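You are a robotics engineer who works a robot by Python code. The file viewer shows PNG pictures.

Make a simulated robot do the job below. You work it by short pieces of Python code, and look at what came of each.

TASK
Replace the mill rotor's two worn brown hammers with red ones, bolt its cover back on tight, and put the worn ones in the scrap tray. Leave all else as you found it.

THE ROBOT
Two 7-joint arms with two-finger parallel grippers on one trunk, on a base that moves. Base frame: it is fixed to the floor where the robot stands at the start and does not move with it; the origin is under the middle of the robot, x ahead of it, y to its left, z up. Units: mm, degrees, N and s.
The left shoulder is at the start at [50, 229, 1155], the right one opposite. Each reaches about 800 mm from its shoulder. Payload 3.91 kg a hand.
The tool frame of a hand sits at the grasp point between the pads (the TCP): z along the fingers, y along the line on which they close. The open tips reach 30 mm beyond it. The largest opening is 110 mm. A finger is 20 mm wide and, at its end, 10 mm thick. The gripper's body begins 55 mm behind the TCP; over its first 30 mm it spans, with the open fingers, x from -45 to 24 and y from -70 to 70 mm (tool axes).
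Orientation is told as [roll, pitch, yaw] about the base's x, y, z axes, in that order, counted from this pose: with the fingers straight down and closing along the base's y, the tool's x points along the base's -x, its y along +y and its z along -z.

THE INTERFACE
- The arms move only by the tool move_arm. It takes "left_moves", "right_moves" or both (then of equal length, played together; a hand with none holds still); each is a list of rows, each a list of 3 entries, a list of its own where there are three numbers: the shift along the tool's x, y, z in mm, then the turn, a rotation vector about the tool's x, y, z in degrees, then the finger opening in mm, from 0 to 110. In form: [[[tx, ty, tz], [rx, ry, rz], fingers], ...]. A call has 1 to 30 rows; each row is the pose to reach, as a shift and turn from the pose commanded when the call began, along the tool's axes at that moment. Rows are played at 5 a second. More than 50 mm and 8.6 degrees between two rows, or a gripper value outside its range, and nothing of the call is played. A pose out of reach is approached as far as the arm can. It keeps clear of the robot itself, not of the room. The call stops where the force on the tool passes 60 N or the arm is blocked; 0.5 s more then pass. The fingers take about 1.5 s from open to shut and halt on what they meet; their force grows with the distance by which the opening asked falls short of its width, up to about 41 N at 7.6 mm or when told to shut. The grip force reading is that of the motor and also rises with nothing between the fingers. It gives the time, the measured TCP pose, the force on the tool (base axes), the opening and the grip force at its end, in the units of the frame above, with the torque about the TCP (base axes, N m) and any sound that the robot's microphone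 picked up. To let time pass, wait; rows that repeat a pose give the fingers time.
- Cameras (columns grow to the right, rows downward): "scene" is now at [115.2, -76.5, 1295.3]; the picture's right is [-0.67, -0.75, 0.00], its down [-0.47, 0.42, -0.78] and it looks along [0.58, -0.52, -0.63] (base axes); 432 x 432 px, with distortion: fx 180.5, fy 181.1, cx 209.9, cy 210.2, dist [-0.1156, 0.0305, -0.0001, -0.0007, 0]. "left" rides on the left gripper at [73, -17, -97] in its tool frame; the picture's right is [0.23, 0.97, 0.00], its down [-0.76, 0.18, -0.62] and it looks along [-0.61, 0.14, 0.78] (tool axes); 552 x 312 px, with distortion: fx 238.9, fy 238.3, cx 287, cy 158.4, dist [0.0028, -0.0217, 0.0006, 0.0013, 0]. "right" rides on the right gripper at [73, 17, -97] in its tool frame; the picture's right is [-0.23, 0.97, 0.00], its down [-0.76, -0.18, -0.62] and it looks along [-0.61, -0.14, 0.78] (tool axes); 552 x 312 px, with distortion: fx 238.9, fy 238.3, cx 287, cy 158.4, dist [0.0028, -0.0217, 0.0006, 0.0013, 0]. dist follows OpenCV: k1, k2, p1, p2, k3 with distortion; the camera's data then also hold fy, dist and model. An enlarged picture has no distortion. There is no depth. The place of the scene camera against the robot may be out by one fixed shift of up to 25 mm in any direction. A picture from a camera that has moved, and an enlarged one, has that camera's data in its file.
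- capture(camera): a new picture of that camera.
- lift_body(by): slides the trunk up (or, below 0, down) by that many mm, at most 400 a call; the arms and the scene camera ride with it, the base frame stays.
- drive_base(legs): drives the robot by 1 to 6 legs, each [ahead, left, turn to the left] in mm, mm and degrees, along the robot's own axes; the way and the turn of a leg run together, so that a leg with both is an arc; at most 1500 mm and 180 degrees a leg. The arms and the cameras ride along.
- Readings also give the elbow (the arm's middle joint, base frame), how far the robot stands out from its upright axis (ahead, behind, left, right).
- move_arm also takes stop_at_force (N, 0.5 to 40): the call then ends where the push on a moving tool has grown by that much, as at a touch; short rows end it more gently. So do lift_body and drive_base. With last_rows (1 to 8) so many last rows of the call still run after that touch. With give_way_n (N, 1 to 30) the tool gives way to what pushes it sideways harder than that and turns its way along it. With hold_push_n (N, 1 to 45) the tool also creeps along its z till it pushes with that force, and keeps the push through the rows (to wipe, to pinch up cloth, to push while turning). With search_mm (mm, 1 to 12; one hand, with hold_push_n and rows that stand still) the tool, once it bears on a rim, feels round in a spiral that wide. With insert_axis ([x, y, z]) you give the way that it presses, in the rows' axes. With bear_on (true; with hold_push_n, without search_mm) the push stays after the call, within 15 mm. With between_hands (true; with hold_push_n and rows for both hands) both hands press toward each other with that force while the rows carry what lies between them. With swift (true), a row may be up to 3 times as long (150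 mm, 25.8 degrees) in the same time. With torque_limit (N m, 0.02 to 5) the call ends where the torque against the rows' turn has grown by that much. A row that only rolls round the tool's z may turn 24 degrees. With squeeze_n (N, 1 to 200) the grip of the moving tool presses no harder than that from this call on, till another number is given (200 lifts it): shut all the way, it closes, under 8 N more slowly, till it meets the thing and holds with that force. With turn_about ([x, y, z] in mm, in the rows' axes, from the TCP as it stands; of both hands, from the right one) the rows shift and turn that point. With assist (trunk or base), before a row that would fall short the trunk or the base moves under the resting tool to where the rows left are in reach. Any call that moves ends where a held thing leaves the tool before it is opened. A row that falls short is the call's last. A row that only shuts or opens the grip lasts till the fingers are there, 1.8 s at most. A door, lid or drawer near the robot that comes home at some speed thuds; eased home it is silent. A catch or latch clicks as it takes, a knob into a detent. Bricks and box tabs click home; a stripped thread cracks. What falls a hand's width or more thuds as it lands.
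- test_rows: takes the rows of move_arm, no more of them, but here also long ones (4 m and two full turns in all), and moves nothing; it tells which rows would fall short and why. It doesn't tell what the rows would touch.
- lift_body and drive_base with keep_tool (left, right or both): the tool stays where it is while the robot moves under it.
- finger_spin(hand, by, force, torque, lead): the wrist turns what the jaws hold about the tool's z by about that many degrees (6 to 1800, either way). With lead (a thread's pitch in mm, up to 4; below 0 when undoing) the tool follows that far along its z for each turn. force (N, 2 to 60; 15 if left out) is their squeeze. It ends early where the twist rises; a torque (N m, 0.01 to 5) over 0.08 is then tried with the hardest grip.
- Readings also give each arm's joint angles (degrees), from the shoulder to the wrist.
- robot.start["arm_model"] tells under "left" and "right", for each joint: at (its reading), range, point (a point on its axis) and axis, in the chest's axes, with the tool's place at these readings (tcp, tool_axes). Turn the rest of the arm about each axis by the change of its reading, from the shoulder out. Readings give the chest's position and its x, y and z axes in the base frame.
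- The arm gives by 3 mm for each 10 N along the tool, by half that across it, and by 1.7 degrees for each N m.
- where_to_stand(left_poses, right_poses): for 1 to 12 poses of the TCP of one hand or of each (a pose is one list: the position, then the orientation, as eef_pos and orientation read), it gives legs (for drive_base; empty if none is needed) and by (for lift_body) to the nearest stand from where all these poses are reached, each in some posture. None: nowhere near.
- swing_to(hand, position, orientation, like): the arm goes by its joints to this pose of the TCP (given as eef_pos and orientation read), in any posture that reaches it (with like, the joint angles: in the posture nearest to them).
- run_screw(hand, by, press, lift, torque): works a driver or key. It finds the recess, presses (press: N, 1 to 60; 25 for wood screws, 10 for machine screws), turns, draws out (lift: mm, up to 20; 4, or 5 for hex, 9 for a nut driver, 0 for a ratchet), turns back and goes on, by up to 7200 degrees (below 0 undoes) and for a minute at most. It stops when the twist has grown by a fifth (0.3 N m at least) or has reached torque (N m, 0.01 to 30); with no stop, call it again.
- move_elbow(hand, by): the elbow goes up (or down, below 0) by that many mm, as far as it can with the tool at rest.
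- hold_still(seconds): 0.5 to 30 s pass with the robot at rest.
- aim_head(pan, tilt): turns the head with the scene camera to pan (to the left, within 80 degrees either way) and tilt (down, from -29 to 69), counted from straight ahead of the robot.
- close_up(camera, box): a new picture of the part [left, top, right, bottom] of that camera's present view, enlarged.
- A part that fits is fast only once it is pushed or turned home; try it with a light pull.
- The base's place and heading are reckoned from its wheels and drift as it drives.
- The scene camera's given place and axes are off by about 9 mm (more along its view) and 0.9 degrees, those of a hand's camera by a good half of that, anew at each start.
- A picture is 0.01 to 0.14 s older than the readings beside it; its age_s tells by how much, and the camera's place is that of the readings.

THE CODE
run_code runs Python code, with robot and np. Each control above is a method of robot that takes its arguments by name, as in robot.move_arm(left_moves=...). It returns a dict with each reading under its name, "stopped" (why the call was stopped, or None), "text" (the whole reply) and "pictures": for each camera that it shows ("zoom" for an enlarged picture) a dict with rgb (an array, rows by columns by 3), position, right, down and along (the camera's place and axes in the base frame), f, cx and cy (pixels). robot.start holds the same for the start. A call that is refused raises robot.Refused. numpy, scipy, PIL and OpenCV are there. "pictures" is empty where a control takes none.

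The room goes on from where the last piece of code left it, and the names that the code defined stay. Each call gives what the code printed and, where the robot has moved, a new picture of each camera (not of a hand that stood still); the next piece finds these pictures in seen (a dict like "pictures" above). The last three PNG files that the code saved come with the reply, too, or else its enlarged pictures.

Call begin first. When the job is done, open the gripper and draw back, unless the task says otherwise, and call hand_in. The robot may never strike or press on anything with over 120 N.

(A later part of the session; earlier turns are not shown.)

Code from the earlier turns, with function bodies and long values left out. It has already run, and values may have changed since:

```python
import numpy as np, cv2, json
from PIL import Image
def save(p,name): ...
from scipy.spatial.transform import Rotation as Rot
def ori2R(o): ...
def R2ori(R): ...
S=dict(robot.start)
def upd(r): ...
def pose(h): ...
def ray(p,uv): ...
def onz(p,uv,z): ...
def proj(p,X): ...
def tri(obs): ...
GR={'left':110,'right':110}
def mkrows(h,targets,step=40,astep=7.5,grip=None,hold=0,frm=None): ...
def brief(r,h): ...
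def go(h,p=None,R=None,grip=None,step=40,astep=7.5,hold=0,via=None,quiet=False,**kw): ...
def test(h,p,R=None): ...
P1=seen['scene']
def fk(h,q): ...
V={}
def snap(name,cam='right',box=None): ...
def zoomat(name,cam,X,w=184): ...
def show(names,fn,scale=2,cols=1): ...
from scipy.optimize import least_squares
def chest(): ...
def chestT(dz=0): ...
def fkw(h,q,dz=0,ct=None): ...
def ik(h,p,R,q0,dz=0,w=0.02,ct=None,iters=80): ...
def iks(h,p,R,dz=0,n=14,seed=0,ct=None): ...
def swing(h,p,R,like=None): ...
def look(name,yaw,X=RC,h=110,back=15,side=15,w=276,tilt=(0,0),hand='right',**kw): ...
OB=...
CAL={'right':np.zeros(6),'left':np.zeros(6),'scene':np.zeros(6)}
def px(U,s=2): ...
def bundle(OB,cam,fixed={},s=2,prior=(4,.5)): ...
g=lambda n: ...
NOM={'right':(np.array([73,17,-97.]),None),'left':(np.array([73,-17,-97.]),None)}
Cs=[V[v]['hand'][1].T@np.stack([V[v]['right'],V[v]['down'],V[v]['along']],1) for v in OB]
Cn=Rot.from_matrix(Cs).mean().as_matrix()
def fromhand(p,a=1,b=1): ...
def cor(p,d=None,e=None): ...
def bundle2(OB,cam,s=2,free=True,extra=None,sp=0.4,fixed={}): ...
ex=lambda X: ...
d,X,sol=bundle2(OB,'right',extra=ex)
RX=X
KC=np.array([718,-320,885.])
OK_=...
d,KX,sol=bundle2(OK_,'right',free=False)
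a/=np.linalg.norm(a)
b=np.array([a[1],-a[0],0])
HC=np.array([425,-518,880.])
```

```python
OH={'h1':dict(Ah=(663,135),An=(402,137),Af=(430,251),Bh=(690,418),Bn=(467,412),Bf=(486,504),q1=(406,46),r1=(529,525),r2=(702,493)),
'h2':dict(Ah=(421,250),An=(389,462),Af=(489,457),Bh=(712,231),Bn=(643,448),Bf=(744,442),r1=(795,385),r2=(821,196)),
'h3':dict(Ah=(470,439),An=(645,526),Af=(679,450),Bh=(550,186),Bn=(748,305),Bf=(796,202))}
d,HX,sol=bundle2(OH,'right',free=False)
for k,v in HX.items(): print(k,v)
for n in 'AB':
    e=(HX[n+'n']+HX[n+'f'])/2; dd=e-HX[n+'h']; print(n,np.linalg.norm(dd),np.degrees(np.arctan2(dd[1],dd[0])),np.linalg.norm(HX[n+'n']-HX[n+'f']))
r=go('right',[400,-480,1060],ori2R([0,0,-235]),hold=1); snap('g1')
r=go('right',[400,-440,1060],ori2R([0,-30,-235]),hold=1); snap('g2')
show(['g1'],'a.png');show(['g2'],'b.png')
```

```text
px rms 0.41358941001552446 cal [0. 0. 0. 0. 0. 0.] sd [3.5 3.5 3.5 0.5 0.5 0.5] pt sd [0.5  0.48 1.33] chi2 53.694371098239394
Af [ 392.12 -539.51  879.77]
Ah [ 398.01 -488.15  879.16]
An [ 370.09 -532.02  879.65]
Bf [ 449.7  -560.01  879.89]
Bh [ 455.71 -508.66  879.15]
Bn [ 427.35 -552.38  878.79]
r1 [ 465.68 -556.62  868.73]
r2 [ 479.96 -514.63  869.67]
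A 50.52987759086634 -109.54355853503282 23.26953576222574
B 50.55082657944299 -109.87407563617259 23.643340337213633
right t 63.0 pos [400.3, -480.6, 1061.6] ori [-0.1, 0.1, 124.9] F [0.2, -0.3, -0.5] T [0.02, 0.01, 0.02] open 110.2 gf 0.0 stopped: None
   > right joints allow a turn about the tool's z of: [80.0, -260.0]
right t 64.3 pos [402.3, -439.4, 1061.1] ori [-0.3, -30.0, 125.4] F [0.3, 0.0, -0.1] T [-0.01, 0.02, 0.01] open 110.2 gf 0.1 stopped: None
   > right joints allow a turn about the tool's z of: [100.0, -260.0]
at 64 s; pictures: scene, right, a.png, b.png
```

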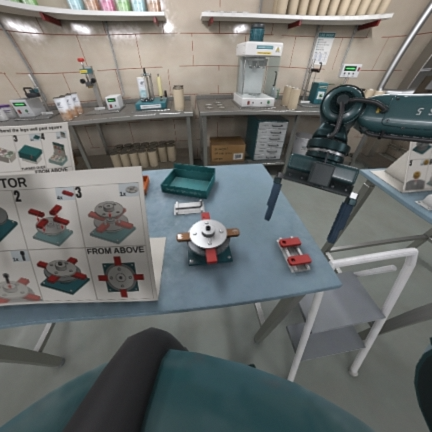

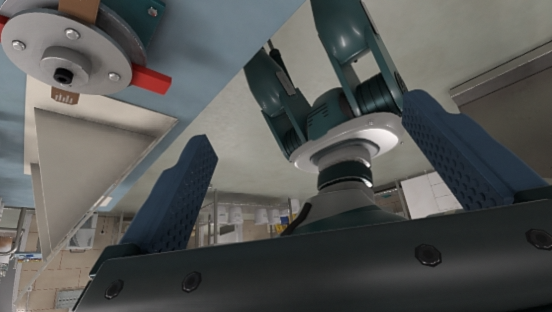

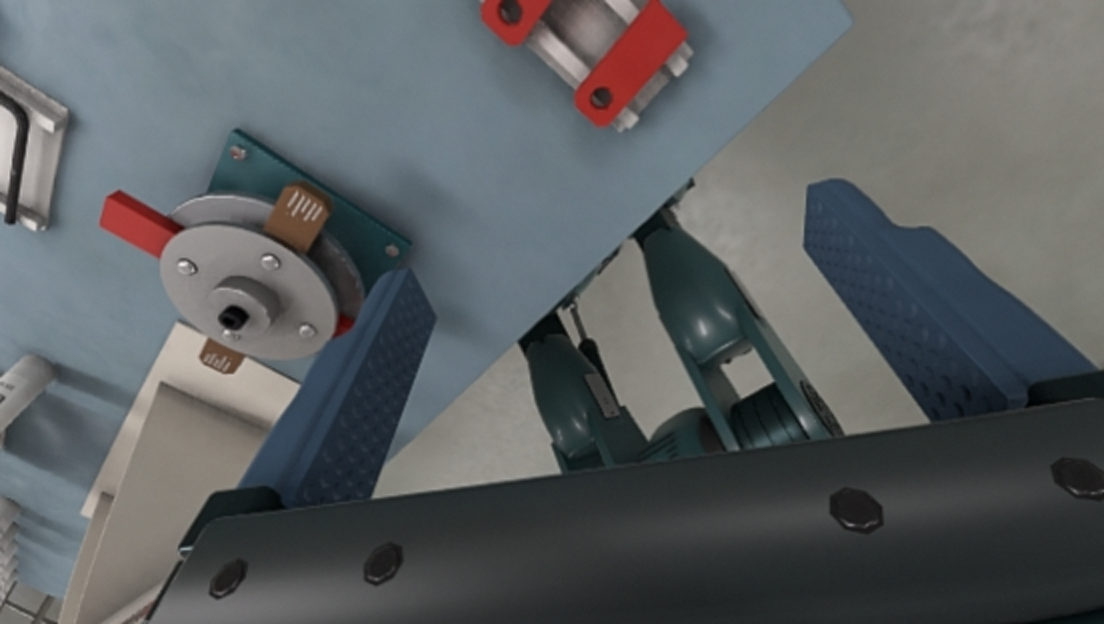

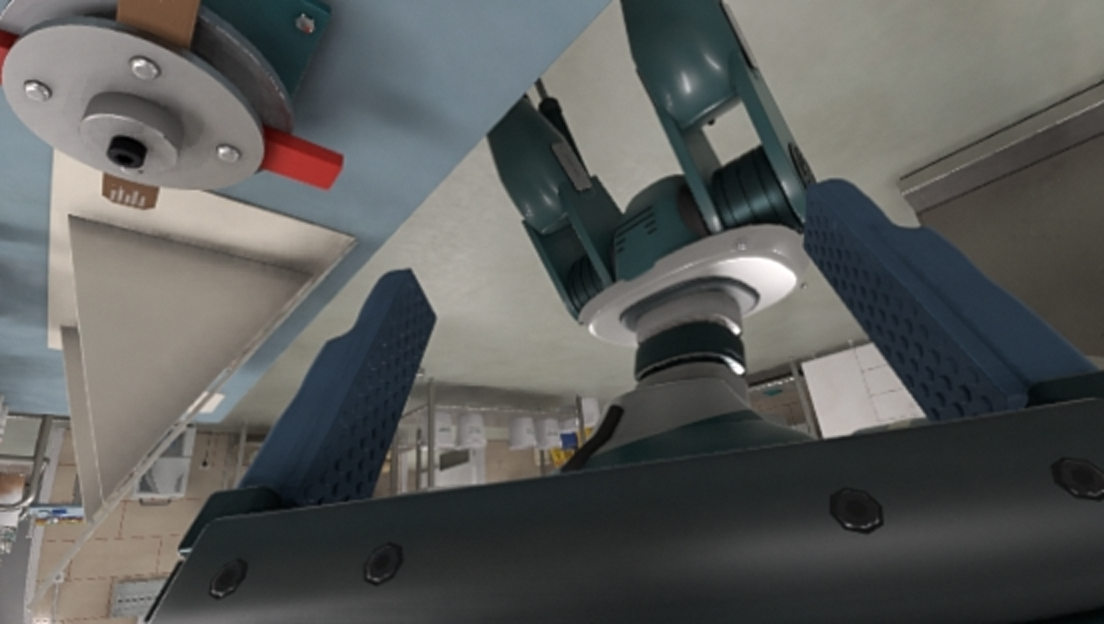

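```python
def rb(X):
    x,y,hd=S['robot x, y, heading'];c,s=np.cos(np.radians(hd)),np.sin(np.radians(hd));X=np.array(X)-[x,y,0]
    return np.stack([X[...,0]*c+X[...,1]*s,-X[...,0]*s+X[...,1]*c,X[...,2]],-1)
g1,g2=cor('g1'),cor('g2')
print('edge',rb(onz(g1,px([(853,20),(520,342),(385,465)]),860)))
def onplane(p,uv,X0,n):
    v=ray(p,uv);o=p['position'];return (o+v*(((X0-o)@n)/(v@n))[:,None]).squeeze()
hd=np.radians(S['robot x, y, heading'][2]);eu=np.array([np.cos(hd),np.sin(hd),0]);ev=np.array([-np.sin(hd),np.cos(hd),0]);O=np.r_[S['robot x, y, heading'][:2],0]
print('waist',rb(onplane(g2,px([(636,350),(745,340),(622,285),(615,245),(600,420),(560,470)]),O,ev)))
print('board',rb(onz(g2,px([(355,240)]),862)),rb(onz(cor('c2'),px([(697,548)]),862)))
print('rotor',rb(RX['B']),'key',rb(KX['six']),'rack',rb(HX['Ah']))
print('board top',tri([(g2,px((85,520))),(cor(dict(P1,cam='scene')),(280,163))]))
def ctat(du,dv,dz=0):
    c,A=chestT(dz); return c+du*eu+dv*ev,A
for du,dv in((60,0),(90,0),(90,-40)):
    ct=ctat(du,dv); print('stand',du,dv)
    for nm,h,p,R in(('key','right',[728,-303,897],ori2R([0,0,-109.5])),('bolt','left',[555,-314,990],ori2R([0,0,-19])),('hamA','right',[385,-523,900],ori2R([0,0,-109.5]))):
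        for o in iks(h,p,R,n=6,ct=ct)[:1]: print('  ',nm,o[0].round(0),round(o[1]),rb(o[2]).round(0))
```

```text
edge [[ 276.77 -390.33  860.  ]
 [ 277.    -94.77  860.  ]
 [ 283.82  133.24  860.  ]]
waist [[  39.24   -0.    949.82]
 [-215.6    -0.    897.53]
 [  44.49   -0.    873.55]
 [  45.09    0.    821.7 ]
 [ 108.21   -0.   1027.19]
 [ 161.76    0.   1069.48]]
board [306.86  75.35 862.  ] [494.36  64.33 862.  ]
rotor [446.04 -62.28 941.09] key [606.57 -13.1  878.48] rack [ 353.8  -277.44  879.16]
board top (array([ 599.21, -187.01, 1108.73]), [29.48, 29.48])
stand 60 0
   key [ 83.   1. -93.  55.  86. -84. 144.] 24 [ 413. -223. 1122.]
   bolt [ 103.    6. -100.   94.  -78.   81.  -93.] 29 [ 410.  233. 1224.]
   hamA [  32.   80.  -45.  135. -105.   87.  -38.] 9 [ 151. -537. 1110.]
stand 90 0
   key [ 85.   5. -97.  66. -91.  81. -29.] 28 [ 444. -245. 1132.]
   bolt [ 104.    6. -100.  100.  -78.   80.  -88.] 29 [ 439.  234. 1230.]
   hamA [  13.   85.  -29.  141. -106.   84.  -36.] 3 [ 159. -542. 1126.]
stand 90 -40
   key [ 83.  -2. -93.  58.  85. -84. 151.] 21 [ 441. -245. 1121.]
   bolt [ 104.   13. -100.  107.  -79.   79.  -89.] 36 [ 435.  234. 1231.]
   hamA [  40.   77.  -56.  143. -108.   89.  -27.] 1 [ 198. -572. 1101.]
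at 64 s; pictures: none, as the robot has not moved
```

```python
r=go('right',[480,-420,1080],ori2R([0,0,-120]))
r=go('right',[480,-400,1080],ori2R([0,0,-19]))
r=go('left',np.array(S['left_eef_pos'])+[0,0,70]-10*eu,ori2R([0,0,-19]))
r=upd(robot.drive_base(legs=[[60,0,0]])); print(r['robot x, y, heading'],r['stopped'],r['chest position'])
CMD={h:pose(h) for h in('left','right')}
RC=np.array([555,-314,922.])
look('d1',-19,X=RC,h=120,back=20,side=20)
look('d2',-80,X=RC,h=120,back=20,side=15)
look('d3',-140,X=RC,h=120,back=15,side=0)
def mark(name,pts,fn=None,s=2,r=6):
    im=cv2.resize(V[name]['rgb'],None,fx=s,fy=s,interpolation=cv2.INTER_CUBIC).copy()
    for u in proj(cor(name),pts).reshape(-1,2):
        U=tuple(int(round(x*16)) for x in (u+.5)*s-.5); cv2.circle(im,U,r*16,(0,255,0),1,cv2.LINE_AA,4)
    if fn: Image.fromarray(im).save(fn)
    return im
for n,f in zip(('d1','d2','d3'),'abc'): mark(n,list(RX.values()),f+'.png')
```

```text
right t 67.9 pos [479.5, -421.2, 1082.7] ori [0.3, 0.2, -119.8] F [-0.4, 0.1, 0.9] T [0.0, -0.03, 0.0] open 110.2 gf 0.0 stopped: None
   > right joints allow a turn about the tool's z of: [200.0, -160.0]
right t 71.1 pos [480.1, -399.7, 1081.1] ori [0.0, 0.0, -18.8] F [-0.3, -0.1, -0.3] T [-0.03, -0.02, 0.02] open 110.2 gf 0.2 stopped: None
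   > right joints allow a turn about the tool's z of: [300.0, -60.0]
left t 73.1 pos [435.7, 146.2, 1199.5] ori [-0.1, -0.2, -18.9] F [0.3, 0.7, 0.0] T [-0.02, 0.0, 0.01] open 110.0 gf 0.1 stopped: None
   > left joints allow a turn about the tool's z of: [30.0, -330.0]
[203.6, -133.0, -18.9] None [203.0, -133.0, 1160.2]
right t 75.7 pos [531.1, -327.0, 1040.1] ori [0.0, -0.1, -19.1] F [0.0, -0.3, -0.1] T [0.0, 0.02, -0.01] open 110.2 gf 0.1 stopped: None
   > right joints allow a turn about the tool's z of: [300.0, -70.0]
right t 77.9 pos [537.2, -299.1, 1042.8] ori [-0.3, 0.0, -79.9] F [1.0, 0.2, -0.8] T [-0.02, 0.0, 0.01] open 110.2 gf 0.1 stopped: None
   > right joints allow a turn about the tool's z of: [240.0, -140.0]
right t 80.0 pos [567.6, -303.5, 1041.9] ori [-0.2, -0.2, -139.8] F [-0.4, -0.8, 0.7] T [0.01, -0.01, -0.01] open 110.2 gf 0.1 stopped: None
   > right joints allow a turn about the tool's z of: [180.0, -190.0]
at 80 s; pictures: scene, right, left, a.png, b.png, c.png
```

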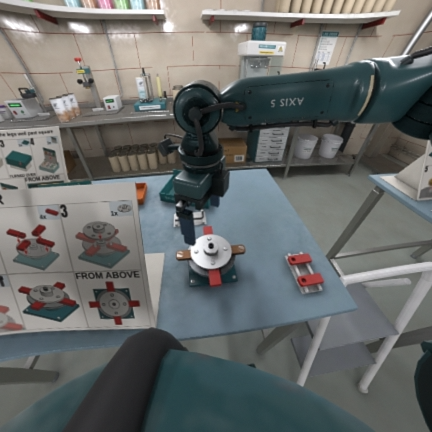

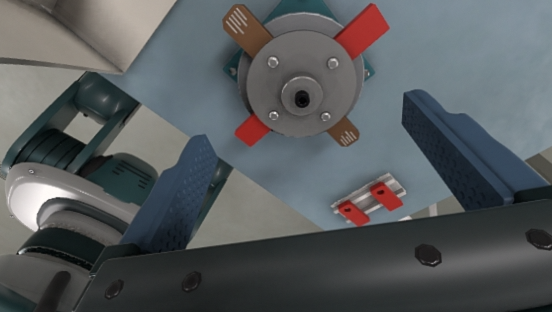

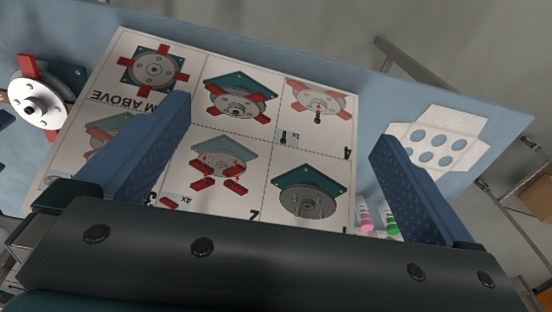

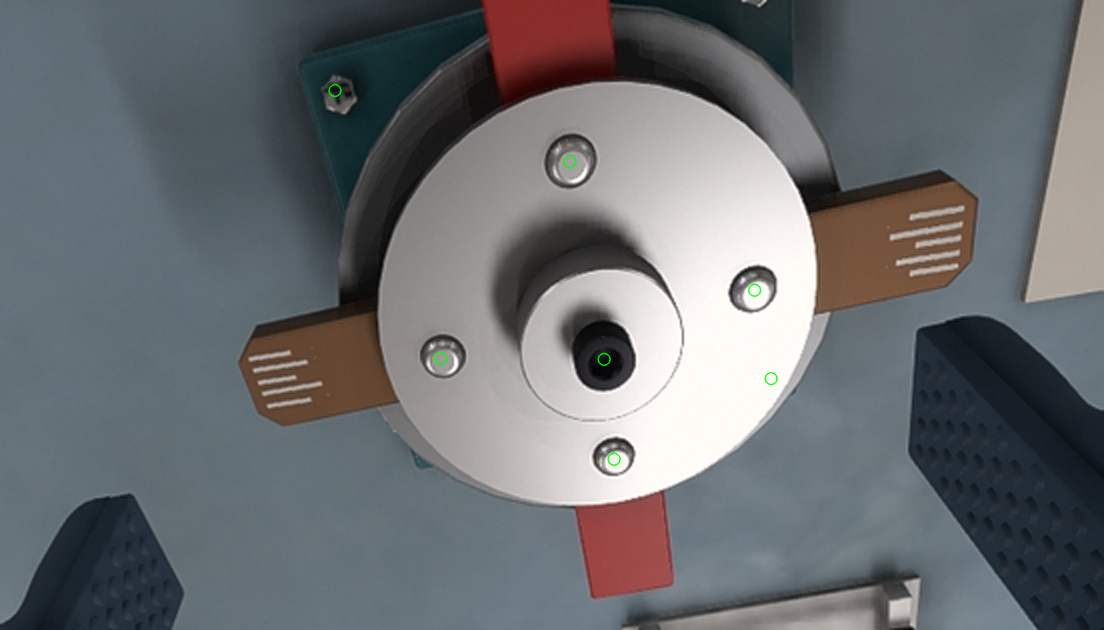

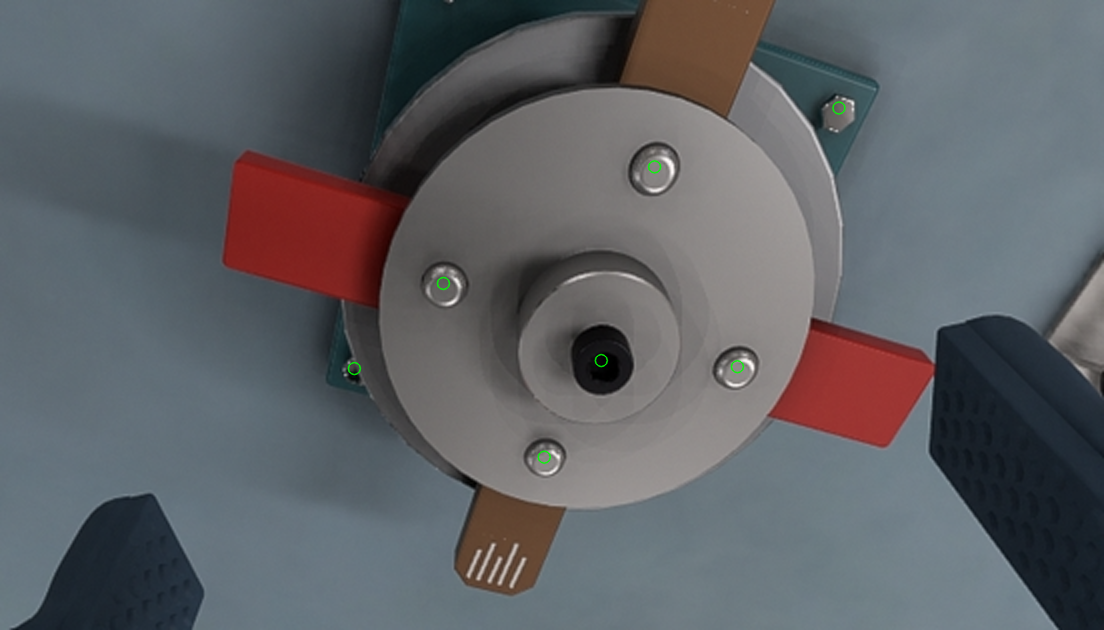

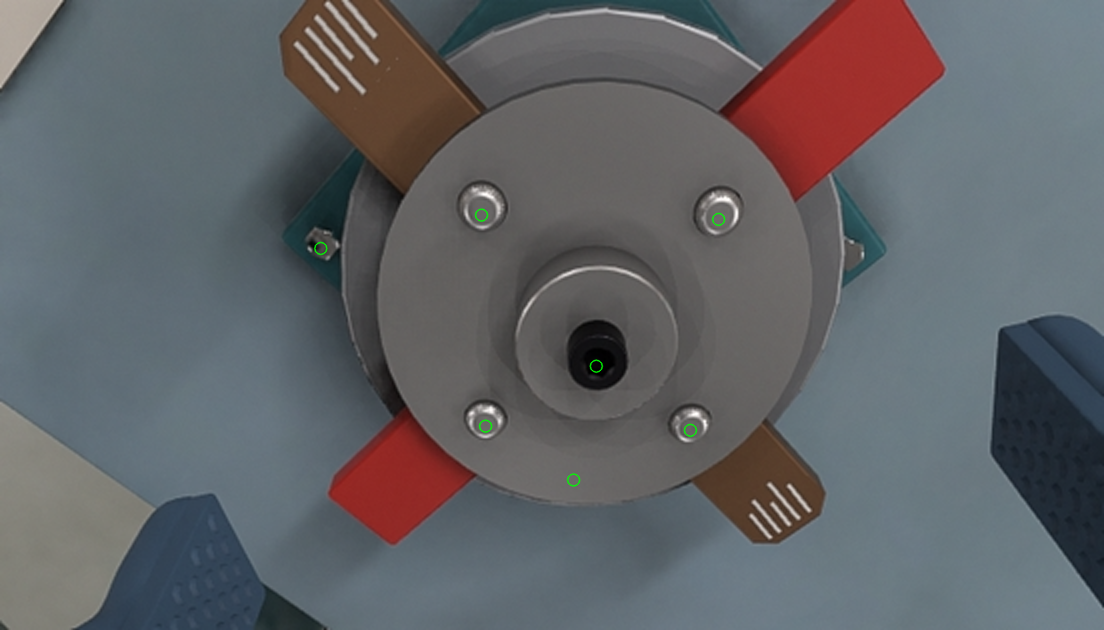

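```python
OB2={'d1':dict(N=(572,165),L=(755,293),F=(615,461),R=(443,360),B=(605,362),NR=(339,95)),
'd2':dict(L=(655,172),N=(444,288),F=(737,371),R=(545,460),B=(603,366),FL=(839,114)),
'd3':dict(L=(482,208),F=(718,214),N=(485,422),R=(690,426),B=(597,361),NL=(322,244))}
def reloc(OBn,cam,M,s=2,sp=.4,freecal=False):
    nv=len(OBn);c0=np.mean([M[k] for k in 'NLFR'],0)
    def T(x,X): return (np.array(X)-c0)@Rot.from_euler('z',x[3],degrees=True).as_matrix().T+c0+x[:3]
    def res(x):
        out=[];E=x[10:].reshape(-1,6)
        for e,(v,o) in zip(E,OBn.items()):
            c=cor(v,CAL[cam]+(x[4:10] if freecal else 0),e);ks=[k for k in o if k in M]
            out+=list(((proj(c,T(x,[M[k] for k in ks])).reshape(-1,2)-px([o[k] for k in ks],s))/sp).ravel())
        res.n=len(out)
        return np.r_[out,(E/[.55,.55,.55,.08,.08,.08]).ravel(),x[4:7]/3.5,x[7:10]/.5,x[2]/1.0]
    sol=least_squares(res,np.zeros(10+6*nv));x=sol.x
    print('shift',x[:4],'dcal',x[4:10],'rms',np.sqrt(np.mean(sol.fun[:res.n]**2))*sp,'sd',np.sqrt(np.diag(np.linalg.inv(sol.jac.T@sol.jac)))[:10])
    return (lambda X:T(x,X)),x
T,x=reloc(OB2,'right',RX)
x[2]=0
RX={k:T(v) for k,v in RX.items()};KX={k:T(v) for k,v in KX.items()};HX={k:T(v) for k,v in HX.items()}
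RC=np.mean([RX[k] for k in 'NLFR'],0);print(RC,RX['B'])
r=go('right',[570,-470,1000],ori2R([0,0,-109.5]),grip=0,hold=3)
r=go('right',[570,-470,910],None,hold=1)
r=go('right',[570,-470,880],None,step=1.5,stop_at_force=3)
r=upd(robot.hold_still(seconds=0.5));brief(r,'right')
snap('closedR');show(['closedR'],'a.png')
r=go('right',[570,-470,960],None)
```

```text
shift [ 0.76 -0.34 -0.65 -0.08] dcal [ 0. -0.  0. -0. -0. -0.] rms 0.29777466702703 sd [0.37 0.37 0.38 0.08 3.5  3.5  3.5  0.5  0.5  0.5 ]
[ 555.64 -314.68  922.08] [ 555.43 -314.53  941.09]
right t 81.8 pos [572.5, -468.6, 998.7] ori [-0.3, 0.2, -109.6] F [-0.2, 0.0, -0.4] T [0.0, -0.01, -0.01] open 0.0 gf 31.1 stopped: None
   > right joints allow a turn about the tool's z of: [210.0, -140.0]
right t 83.0 pos [570.6, -467.6, 910.0] ori [-0.3, 0.2, -109.6] F [-0.8, -0.2, -0.7] T [-0.04, 0.0, 0.01] open 0.0 gf 30.7 stopped: None
   > right joints allow a turn about the tool's z of: [200.0, -140.0]
right t 86.5 pos [572.3, -470.1, 889.3] ori [-0.3, 0.2, -109.6] F [0.2, 0.7, 0.2] T [-0.02, 0.01, 0.0] open 0.0 gf 31.2 stopped: stopped in row 15 (right hand): the force on the tool changed by as much as was asked; the commanded pose now lies on the row's line, as far along as the tool got
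   > right joints allow a turn about the tool's z of: [200.0, -140.0]
   > stopped in row 15 (right hand): the force on the tool changed by as much as was asked; the commanded pose now lies on the row's line, as far along as the tool got
right t 87.0 pos [572.3, -470.2, 889.3] ori [-0.3, 0.2, -109.6] F [0.5, -0.3, -0.8] T [0.01, -0.05, 0.01] open 0.0 gf 30.7 stopped: None
right t 87.9 pos [569.6, -470.2, 962.0] ori [-0.3, 0.2, -109.6] F [0.8, -0.3, 0.2] T [-0.03, -0.01, 0.02] open 0.0 gf 31.4 stopped: None
   > right joints allow a turn about the tool's z of: [200.0, -140.0]
at 88 s; pictures: scene, right, a.png
```

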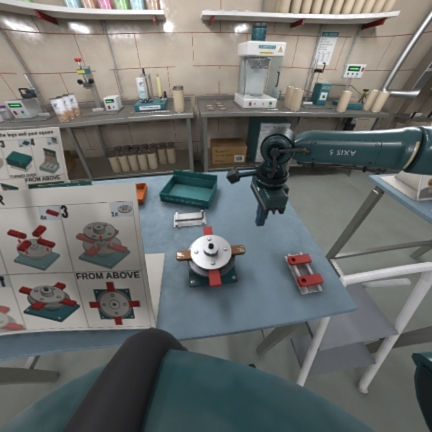

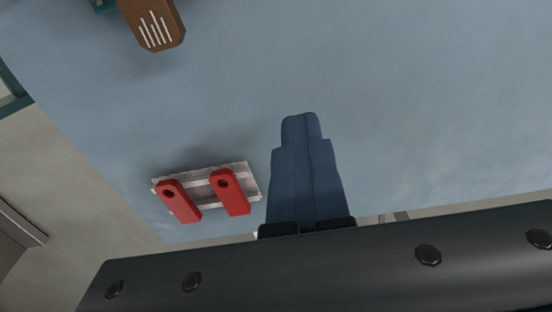

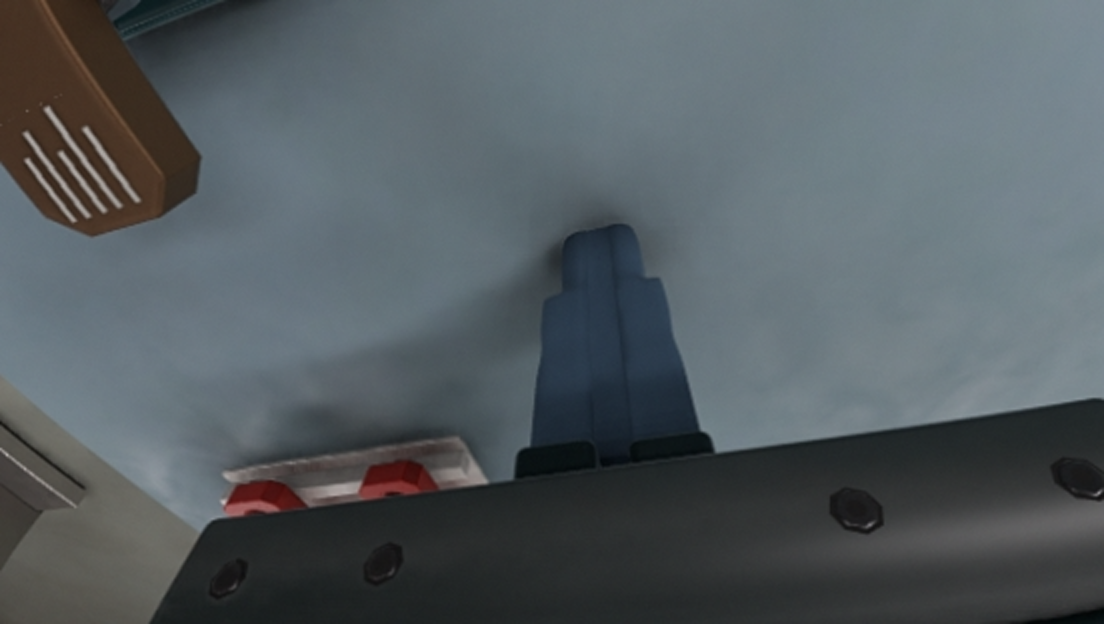

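```python
def toolcam(p):
    if isinstance(p,str): p=V[p]
    t,C=NOM[p['cam']];d=CAL[p['cam']];q=dict(p);q['position']=t+C@d[:3];q['right'],q['down'],q['along']=(C@Rot.from_rotvec(np.radians(d[3:])).as_matrix()).T;return q
tc=toolcam('closedR');print(tc['position'])
print('tip seam',onz(tc,px([(608,227),(566,236),(634,226)]),30))
print('open fingers',onz(toolcam('d1'),px([(917,330),(910,450),(132,495),(184,593)]),30))
LOG={'left':[],'right':[]}
def go(h,p=None,R=None,grip=None,step=40,astep=7.5,hold=0,via=None,quiet=False,**kw):
    if p is None: p=CMD[h][0]
    tg=(via or [])+[(p,R)]; p0,Rs=CMD[h]
    rows,end=mkrows(h,tg,step,astep,grip,hold)
    assert len(rows)<=30,len(rows)
    r=upd(robot.move_arm(**{h+'_moves':rows},**kw))
    if grip is not None: GR[h]=grip
    m=pose(h); short='out of reach' in r['text']
    if r['stopped'] and 'lies on the row' in r['stopped'] and not via and np.linalg.norm(end[0]-p0)>1 and Rot.from_matrix(Rs.T@end[1]).magnitude()<.02:
        u=(end[0]-p0)/np.linalg.norm(end[0]-p0); CMD[h]=(p0+u*((m[0]-p0)@u),end[1]); r['stopped']='touch'
        r['text']='\n'.join(l for l in r['text'].split('\n') if 'lies on the row' not in l)
    elif r['stopped'] or short or 'give_way_n' in kw or 'search_mm' in kw: CMD[h]=m; LOG[h]=[]
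    elif 'hold_push_n' in kw:
        z=end[1][:,2]; CMD[h]=(end[0]+z*((m[0]-end[0])@z),end[1])
    else:
        CMD[h]=end; LOG[h].append(np.r_[m[0]-end[0],Rot.from_matrix(m[1]@end[1].T).as_rotvec(degrees=True)])
    if not quiet: brief(r,h)
    return r
def brief(r,h):
    print(h,'t',r.get('t'),'pos',r[h+'_eef_pos'],'ori',r[h+'_orientation'],'F',r[h+'_force'],'T',r[h+'_wrist_torque'],'open',r[h+'_opening'],'gf',r[h+'_grip_force'],'stopped:',r['stopped'])
    known=('t:','left_','right_','trunk travel','robot x','stands out','chest','head pan')
    for l in r['text'].split('\n'):
        if l.strip() and not l.startswith(known) and 'joints allow a turn' not in l: print('   >',l)
def recentre(h,n=6):
    if not LOG[h]: return
    e=np.mean(LOG[h][-n:],0); print('offset',h,e,'from',len(LOG[h][-n:]),'sd',np.std(LOG[h][-n:],0))
    CMD[h]=(CMD[h][0]+e[:3],Rot.from_rotvec(e[3:],degrees=True).as_matrix()@CMD[h][1]); LOG[h]=[]
O=np.r_[S['robot x, y, heading'][:2],0]; ez=np.array([0,0,1.])
def W(u,v,z): return O+u*eu+v*ev+z*ez
def Wd(u,v,z): x=u*eu+v*ev+z*ez; return x/np.linalg.norm(x)
def frame(x=None,y=None,z=None):
    if x is None: x=np.cross(y,z)
    if y is None: y=np.cross(z,x)
    return np.stack([x,y,z],1)
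# key frame: K0 = crossing of the two arms' centre lines, a along long arm, b along short arm, n=b x a
def handover(K0,a,b):
    n=np.cross(b,a)
    return (K0+a*69+n*20.6,frame(x=a,z=-n)),(K0+a*6-b*18,frame(x=-a,z=b))
for K0 in (W(270,-120,1050),W(300,-150,1080),W(270,-60,1100)):
  for ang in (30,45,60):
    s,c=np.sin(np.radians(ang)),np.cos(np.radians(ang))
    (pr,Rr),(pl,Rl)=handover(K0,eu,Wd(0,-s,-c))
    o1=iks('right',pr,Rr,n=5)[:1];o2=iks('left',pl,Rl,n=5)[:1]
    print(rb(K0),ang,[(o[0].round(0).tolist(),round(o[1])) for o in o1],[(o[0].round(0).tolist(),round(o[1]),rb(o[2]).round(0)) for o in o2])
```

```text
[ 73.14   8.96 -91.67]
tip seam [[ 9.47  3.1  30.  ]
 [ 9.46 -9.11 30.  ]
 [ 8.07 10.27 30.  ]]
open fingers [[  8.95  57.02  30.  ]
 [ -9.98  57.11  30.  ]
 [  9.39 -57.26  30.  ]
 [-10.12 -57.31  30.  ]]
[ 270.21 -119.53 1050.  ] 30 [([30.0, 60.0, -20.0, 129.0, -66.0, 69.0, 51.0], 15)] [([93.0, 11.0, -78.0, 120.0, 88.0, -71.0, 111.0], 24, array([ 357.,  269., 1178.]))]
[ 270.21 -119.53 1050.  ] 45 [([55.0, 62.0, -41.0, 130.0, -70.0, 73.0, 61.0], 14)] [([140.0, 9.0, -124.0, 128.0, -47.0, 3.0, -97.0], 16, array([ 257.,  259., 1389.]))]
[ 270.21 -119.53 1050.  ] 60 [([82.0, 59.0, -65.0, 129.0, -71.0, 78.0, 70.0], 15)] [([130.0, 15.0, -126.0, 133.0, -36.0, -13.0, -121.0], 11, array([ 291.,  293., 1344.]))]
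[ 300.26 -149.48 1080.  ] 30 [([40.0, 63.0, -24.0, 121.0, -58.0, 72.0, 46.0], 23)] [([104.0, 8.0, -83.0, 109.0, -81.0, 65.0, -76.0], 31, array([ 351.,  251., 1234.]))]
[ 300.26 -149.48 1080.  ] 45 [([64.0, 64.0, -45.0, 121.0, -62.0, 77.0, 55.0], 23)] [([125.0, 13.0, -108.0, 117.0, -67.0, 23.0, -83.0], 27, array([ 303.,  279., 1332.]))]
[ 300.26 -149.48 1080.  ] 60 [([95.0, 62.0, -75.0, 121.0, 117.0, -79.0, -119.0], 23)] [([129.0, 14.0, -120.0, 123.0, -44.0, -4.0, -109.0], 21, array([ 294.,  286., 1343.]))]
[ 270.1   -59.53 1100.  ] 30 [([51.0, 51.0, -33.0, 130.0, -72.0, 67.0, 68.0], 14)] [([104.0, 24.0, -77.0, 125.0, -76.0, 69.0, -74.0], 19, array([ 332.,  336., 1233.]))]
[ 270.1   -59.53 1100.  ] 45 [([76.0, 52.0, -54.0, 128.0, -70.0, 71.0, 75.0], 16)] [([117.0, 34.0, -95.0, 133.0, -74.0, 38.0, -80.0], 11, array([ 290.,  386., 1278.]))]
[ 270.1   -59.53 1100.  ] 60 [([99.0, 47.0, -74.0, 124.0, 113.0, -75.0, -100.0], 20)] [([130.0, 36.0, -119.0, 138.0, -66.0, 6.0, -93.0], 6, array([ 255.,  397., 1321.]))]
at 88 s; pictures: none, as the robot has not moved
```

```python
r=go('right',W(330,-400,1020),ori2R([0,0,-109.5]),hold=1)
test('left',W(280,-80,1170),ori2R([0,0,-19]))
r=go('left',W(280,-80,1170),ori2R([0,0,-19]),via=[(W(240,250,1190),None)],grip=70,hold=1); print(r['left_joint angles'],rb(r['left_elbow']))
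look('l1',-19,X=RC,h=135,back=25,side=-25,hand='left'); print(S['left_joint angles'],rb(S['left_elbow']))
mark('l1',list(RX.values()),'a.png');
```

```text
right t 89.9 pos [386.8, -616.9, 1020.6] ori [0.2, -0.2, -109.3] F [-0.1, 0.2, -1.3] T [-0.01, -0.02, -0.01] open 0.0 gf 30.9 stopped: None
left hand would fall short: row 4, 5 (row 4: joint 2 at its end (1 is at the shoulder); short by 79.0 mm and 0.0 degrees; another posture of the arm reaches the last pose; with assist the robot looks for a place from which the rows are in reach)
left t 92.2 pos [477.8, -140.4, 1179.8] ori [-0.5, -0.1, -18.5] F [0.8, 0.4, -1.1] T [0.01, -0.03, 0.01] open 69.9 gf 0.0 stopped: None
   > left hand out of reach, approached as far as the arm can: row 8 (row 8: joint 2 at its end (1 is at the shoulder); short by 14.0 mm and 1.0 degrees)
[-38.7, 146.7, 83.3, 122.0, -42.2, 86.8, -94.7] [ 220.64  381.75 1371.3 ]
left t 93.1 pos [478.4, -142.3, 1178.2] ori [-0.5, -0.4, -18.5] F [-0.1, -0.1, -0.4] T [0.0, -0.03, -0.01] open 69.9 gf 0.1 stopped: None
   > left hand out of reach, approached as far as the arm can: row 1 (row 1: joint 2 at its end (1 is at the shoulder); short by 36.0 mm and 0.0 degrees)
[-41.3, 146.8, 85.7, 122.0, -44.1, 87.8, -93.0] [ 232.24  382.45 1364.2 ]
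at 93 s; pictures: scene, right, left, a.png
```

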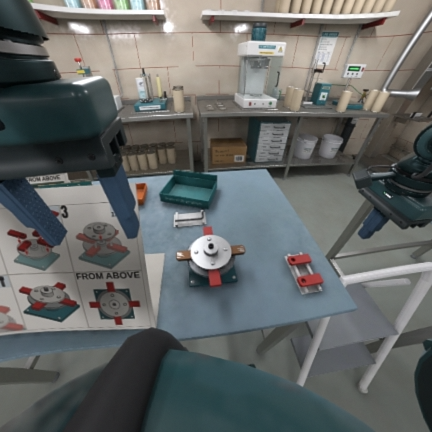

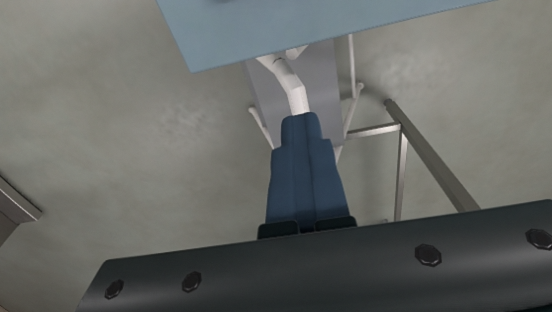

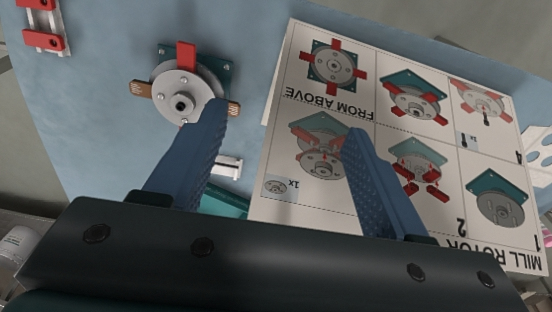

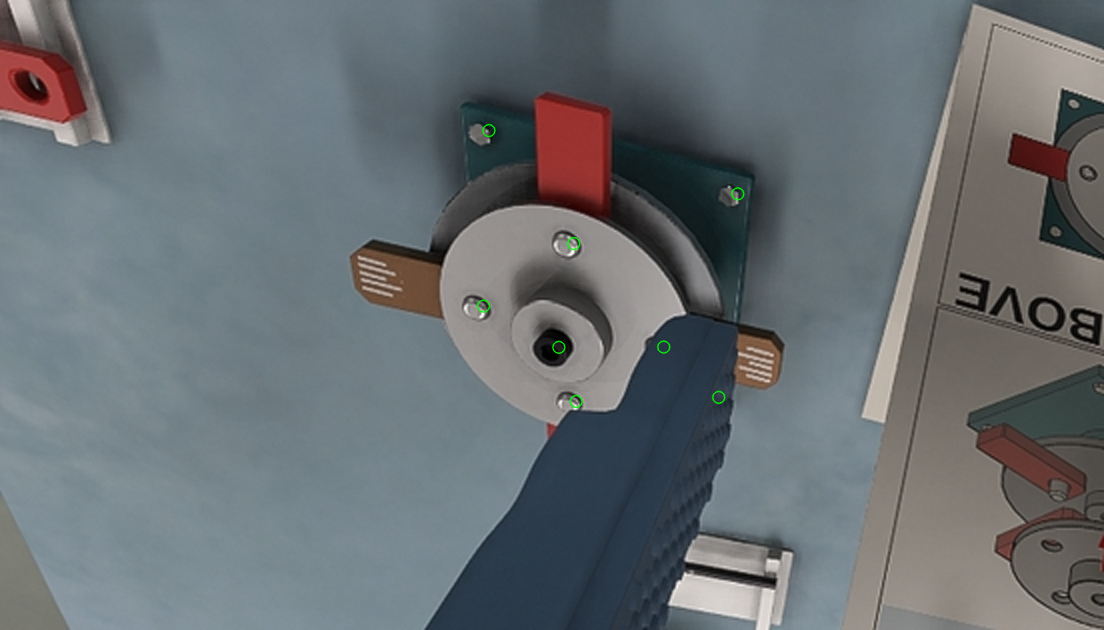

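```python
def reach(h,p,R=None,via=None):
    rows,_=mkrows(h,(via or [])+[(p,R)],step=45,astep=8)
    if len(rows)>30: rows,_=mkrows(h,(via or [])+[(p,R)],step=100,astep=20)
    t=robot.test_rows(**{h+'_moves':rows})['text']; return ('every row is in reach' in t),t
def sgo(h,p=None,R=None,**kw):
    ok,t=reach(h,CMD[h][0] if p is None else p,R,kw.get('via'))
    if not ok: raise RuntimeError(t)
    r=go(h,p,R,**kw)
    if r['stopped'] and r['stopped']!='touch': raise RuntimeError(r['stopped'])
    return r
def jt(h): print(h,'joints',S[h+'_joint angles'],'elbow',rb(S[h+'_elbow']).round(0),'chest z',S['chest position'][2])
r=sgo('left',W(270,170,1230),ori2R([0,0,-19]));jt('left')
s=iks('left',W(320,60,1220),ori2R([0,0,-19]),n=8);print(s)
r=swing('left',W(320,60,1220),ori2R([0,0,-19]),like=s[0][0]);jt('left');jt('right')
```

```text
left t 94.1 pos [513.0, -59.3, 1231.5] ori [-0.5, -0.2, -19.2] F [-0.7, 0.3, -0.2] T [0.05, -0.01, 0.0] open 69.9 gf 0.1 stopped: None
left joints [-37.6, 131.5, 87.2, 118.8, -41.2, 103.4, -104.3] elbow [ 185.  451. 1336.] chest z 1159.8
[(array([ 134.76,   27.02,  -92.2 ,  104.92,  -46.65,   96.95, -100.13]), 18.054481397488274, array([ 557.42,  115.54, 1360.2 ]))]
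Traceback (most recent call last):
  File "code28", line 15, in <module>
    r=swing('left',W(320,60,1220),ori2R([0,0,-19]),like=s[0][0]);jt('left');jt('right')
  File "code14", line 6, in swing
    r=upd(robot.swing_to(hand=h,position=[float(x) for x in p],orientation=R2ori(R).tolist(),**kw)); CMD[h]=pose(h); brief(r,h); print(r[h+'_joint angles'],r[h+'_elbow']); return r
          ~~~~~~~~~~~~~~^^^^^^^^^^^^^^^^^^^^^^^^^^^^^^^^^^^^^^^^^^^^^^^^^^^^^^^^^^^^^^^^^^^^^^^^^^
Refused: it found no way there; nothing moved
at 94 s; pictures: scene, left
```

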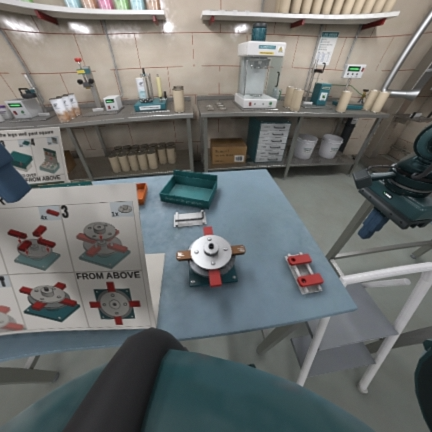

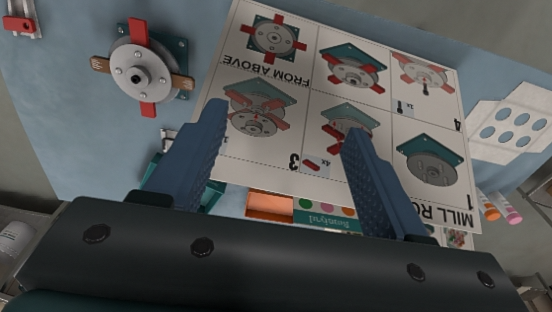

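```python
r=sgo('left',W(270,380,1220),ori2R([0,0,-19]));jt('left')
done=False
for tgt in (W(300,300,1220),W(340,250,1220),W(280,350,1200)):
    s=[o for o in iks('left',tgt,ori2R([0,0,-19]),n=8) if o[0][0]>60];print(s)
    try:
        r=swing('left',tgt,ori2R([0,0,-19]),like=s[0][0]);done=True;break
    except Exception as e: print(e)
jt('left')
```

```text
left t 96.3 pos [582.9, 138.2, 1219.1] ori [-0.3, -0.1, -19.0] F [-0.1, 0.2, -0.1] T [-0.01, -0.01, -0.01] open 69.9 gf 0.1 stopped: None
left joints [14.2, 109.2, 25.0, 114.0, -53.2, 115.0, -145.5] elbow [  41.  519. 1271.] chest z 1159.7
[]
list index out of range
[(array([ 137.74,   57.07,  -98.45,  109.95,  -53.77,  110.34, -122.38]), 4.663727039367757, array([ 526.43,  260.07, 1294.74]))]
left t 100.9 pos [606.9, -6.7, 1219.8] ori [0.0, 0.1, -19.2] F [-0.6, -0.1, 0.3] T [0.02, -0.04, 0.02] open 69.9 gf 0.1 stopped: None
[139.1, 56.6, -100.2, 109.7, -53.3, 109.5, -122.9] [524.0, 259.4, 1298.1]
left joints [139.1, 56.6, -100.2, 109.7, -53.3, 109.5, -122.9] elbow [ 176.  475. 1298.] chest z 1159.0
at 101 s; pictures: scene, left
```

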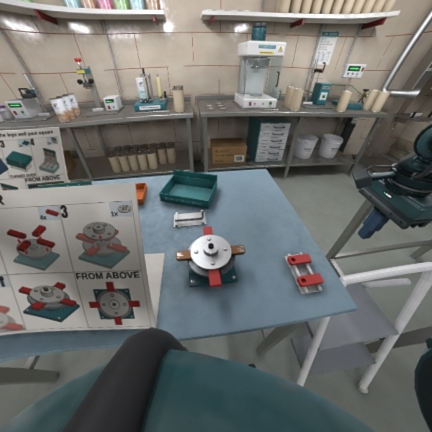

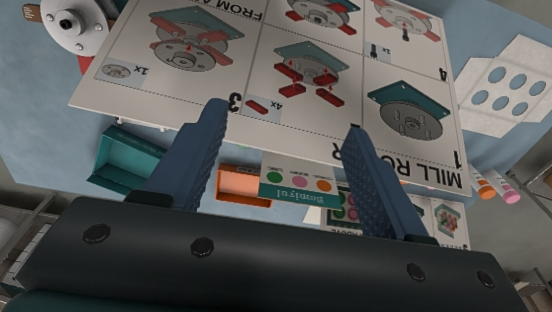

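```python
snap('lb','left')
BT,e=tri([(cor('lb'),(68,105)),(cor('l1_f'),(248,220))]);print(rb(BT),e)
r=sgo('left',W(330,-90,1200),ori2R([0,0,-19]),grip=110,hold=1);jt('left')
def look(name,yaw,X=None,h=110,back=15,side=15,w=276,tilt=(0,0),hand='right',**kw):
    X=RC if X is None else X
    R=ori2R([tilt[0],tilt[1],yaw])
    p=X-R[:,2]*h+R[:,0]*back-R[:,1]*side*(1 if hand=='right' else -1)
    r=sgo(hand,p,R,hold=2,**kw)
    return zoomat(name,hand,X,w)
look('l1',-19,h=135,back=25,side=-15,hand='left');jt('left')
mark('l1',list(RX.values()),'a.png');
```

```text
[ 395.62   70.15 1128.64] [2.82, 2.82]
left t 103.4 pos [488.2, -323.6, 1199.6] ori [-0.1, 0.1, -19.2] F [-0.7, -0.1, 0.1] T [0.0, 0.01, -0.04] open 110.2 gf 0.1 stopped: None
left joints [134.5, -0.4, -95.9, 83.4, -45.1, 90.1, -98.7] elbow [ 275.  208. 1375.] chest z 1159.7
left t 104.7 pos [527.1, -319.7, 1057.5] ori [-0.1, 0.1, -19.2] F [-0.1, 0.3, 0.0] T [-0.02, 0.07, -0.02] open 110.2 gf 0.1 stopped: None
left joints [123.2, 1.0, -108.2, 94.0, -56.4, 73.0, -97.7] elbow [ 314.  214. 1324.] chest z 1159.5
at 105 s; pictures: scene, left, a.png
```

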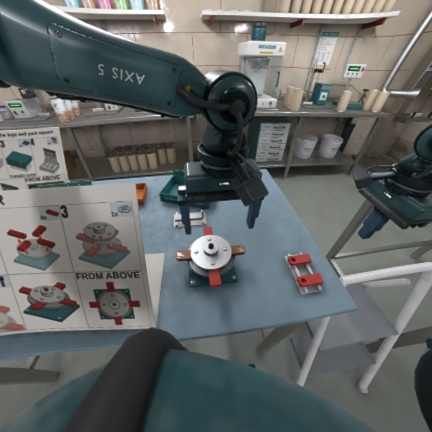

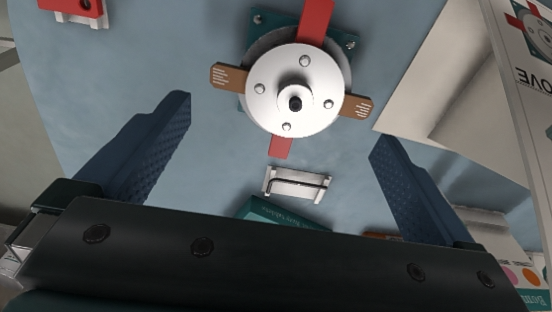

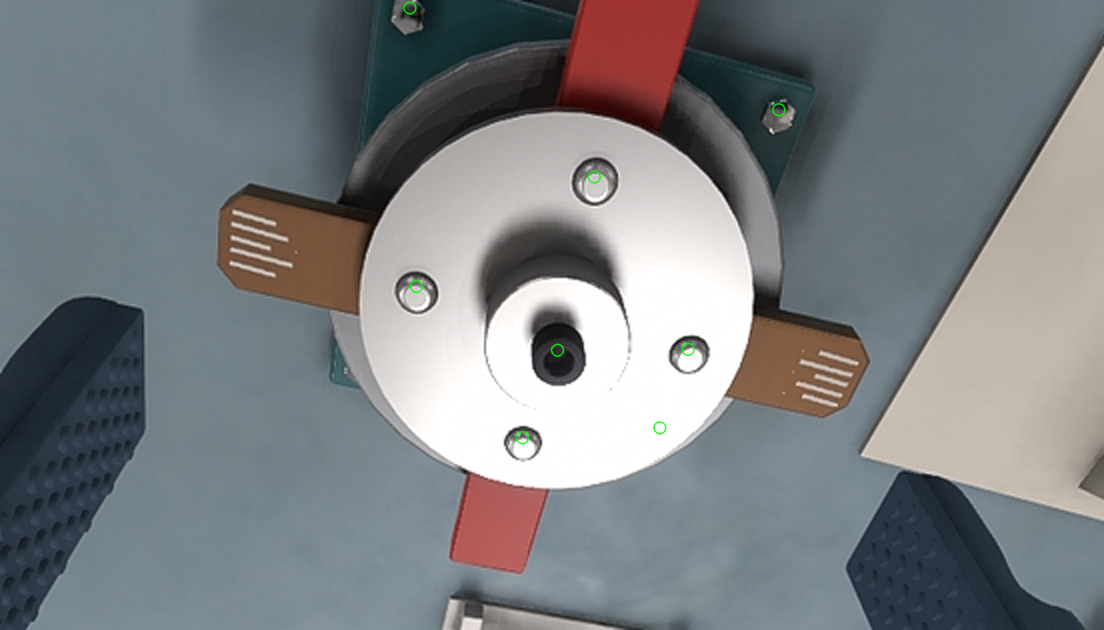

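```python
look('l2',40,h=120,back=25,side=0,hand='left')
look('l3',100,h=120,back=25,side=15,hand='left')
look('l4',150,h=125,back=15,side=15,hand='left');jt('left')
Cs=[V[v]['hand'][1].T@np.stack([V[v]['right'],V[v]['down'],V[v]['along']],1) for v in('l1','l2','l3','l4','lb')]
NOM['left']=(NOM['left'][0],Rot.from_matrix(Cs).mean().as_matrix());print(NOM['left'])
for n,f in zip(('l2','l3','l4'),'abc'): mark(n,list(RX.values()),f+'.png')
```

```text
left t 106.7 pos [537.7, -330.3, 1044.1] ori [-0.2, -0.1, 40.4] F [-0.7, -0.2, -0.6] T [-0.02, -0.01, -0.01] open 110.2 gf 0.1 stopped: None
left t 109.0 pos [545.9, -341.7, 1042.6] ori [0.0, -0.1, 100.0] F [-0.3, 0.8, 0.3] T [-0.02, -0.01, -0.02] open 110.2 gf 0.2 stopped: None
left t 110.8 pos [562.8, -335.4, 1047.7] ori [0.0, -0.1, 150.4] F [0.4, 0.3, -0.4] T [0.0, 0.02, -0.01] open 110.2 gf 0.0 stopped: None
left joints [133.7, -8.1, -126.5, 86.0, -36.0, 62.6, 54.2] elbow [ 281.  170. 1360.] chest z 1159.5
(array([ 73., -17., -97.]), array([[ 0.23, -0.76, -0.61],
       [ 0.97,  0.18,  0.14],
       [ 0.  , -0.62,  0.78]]))
at 111 s; pictures: scene, left, a.png, b.png, c.png
```

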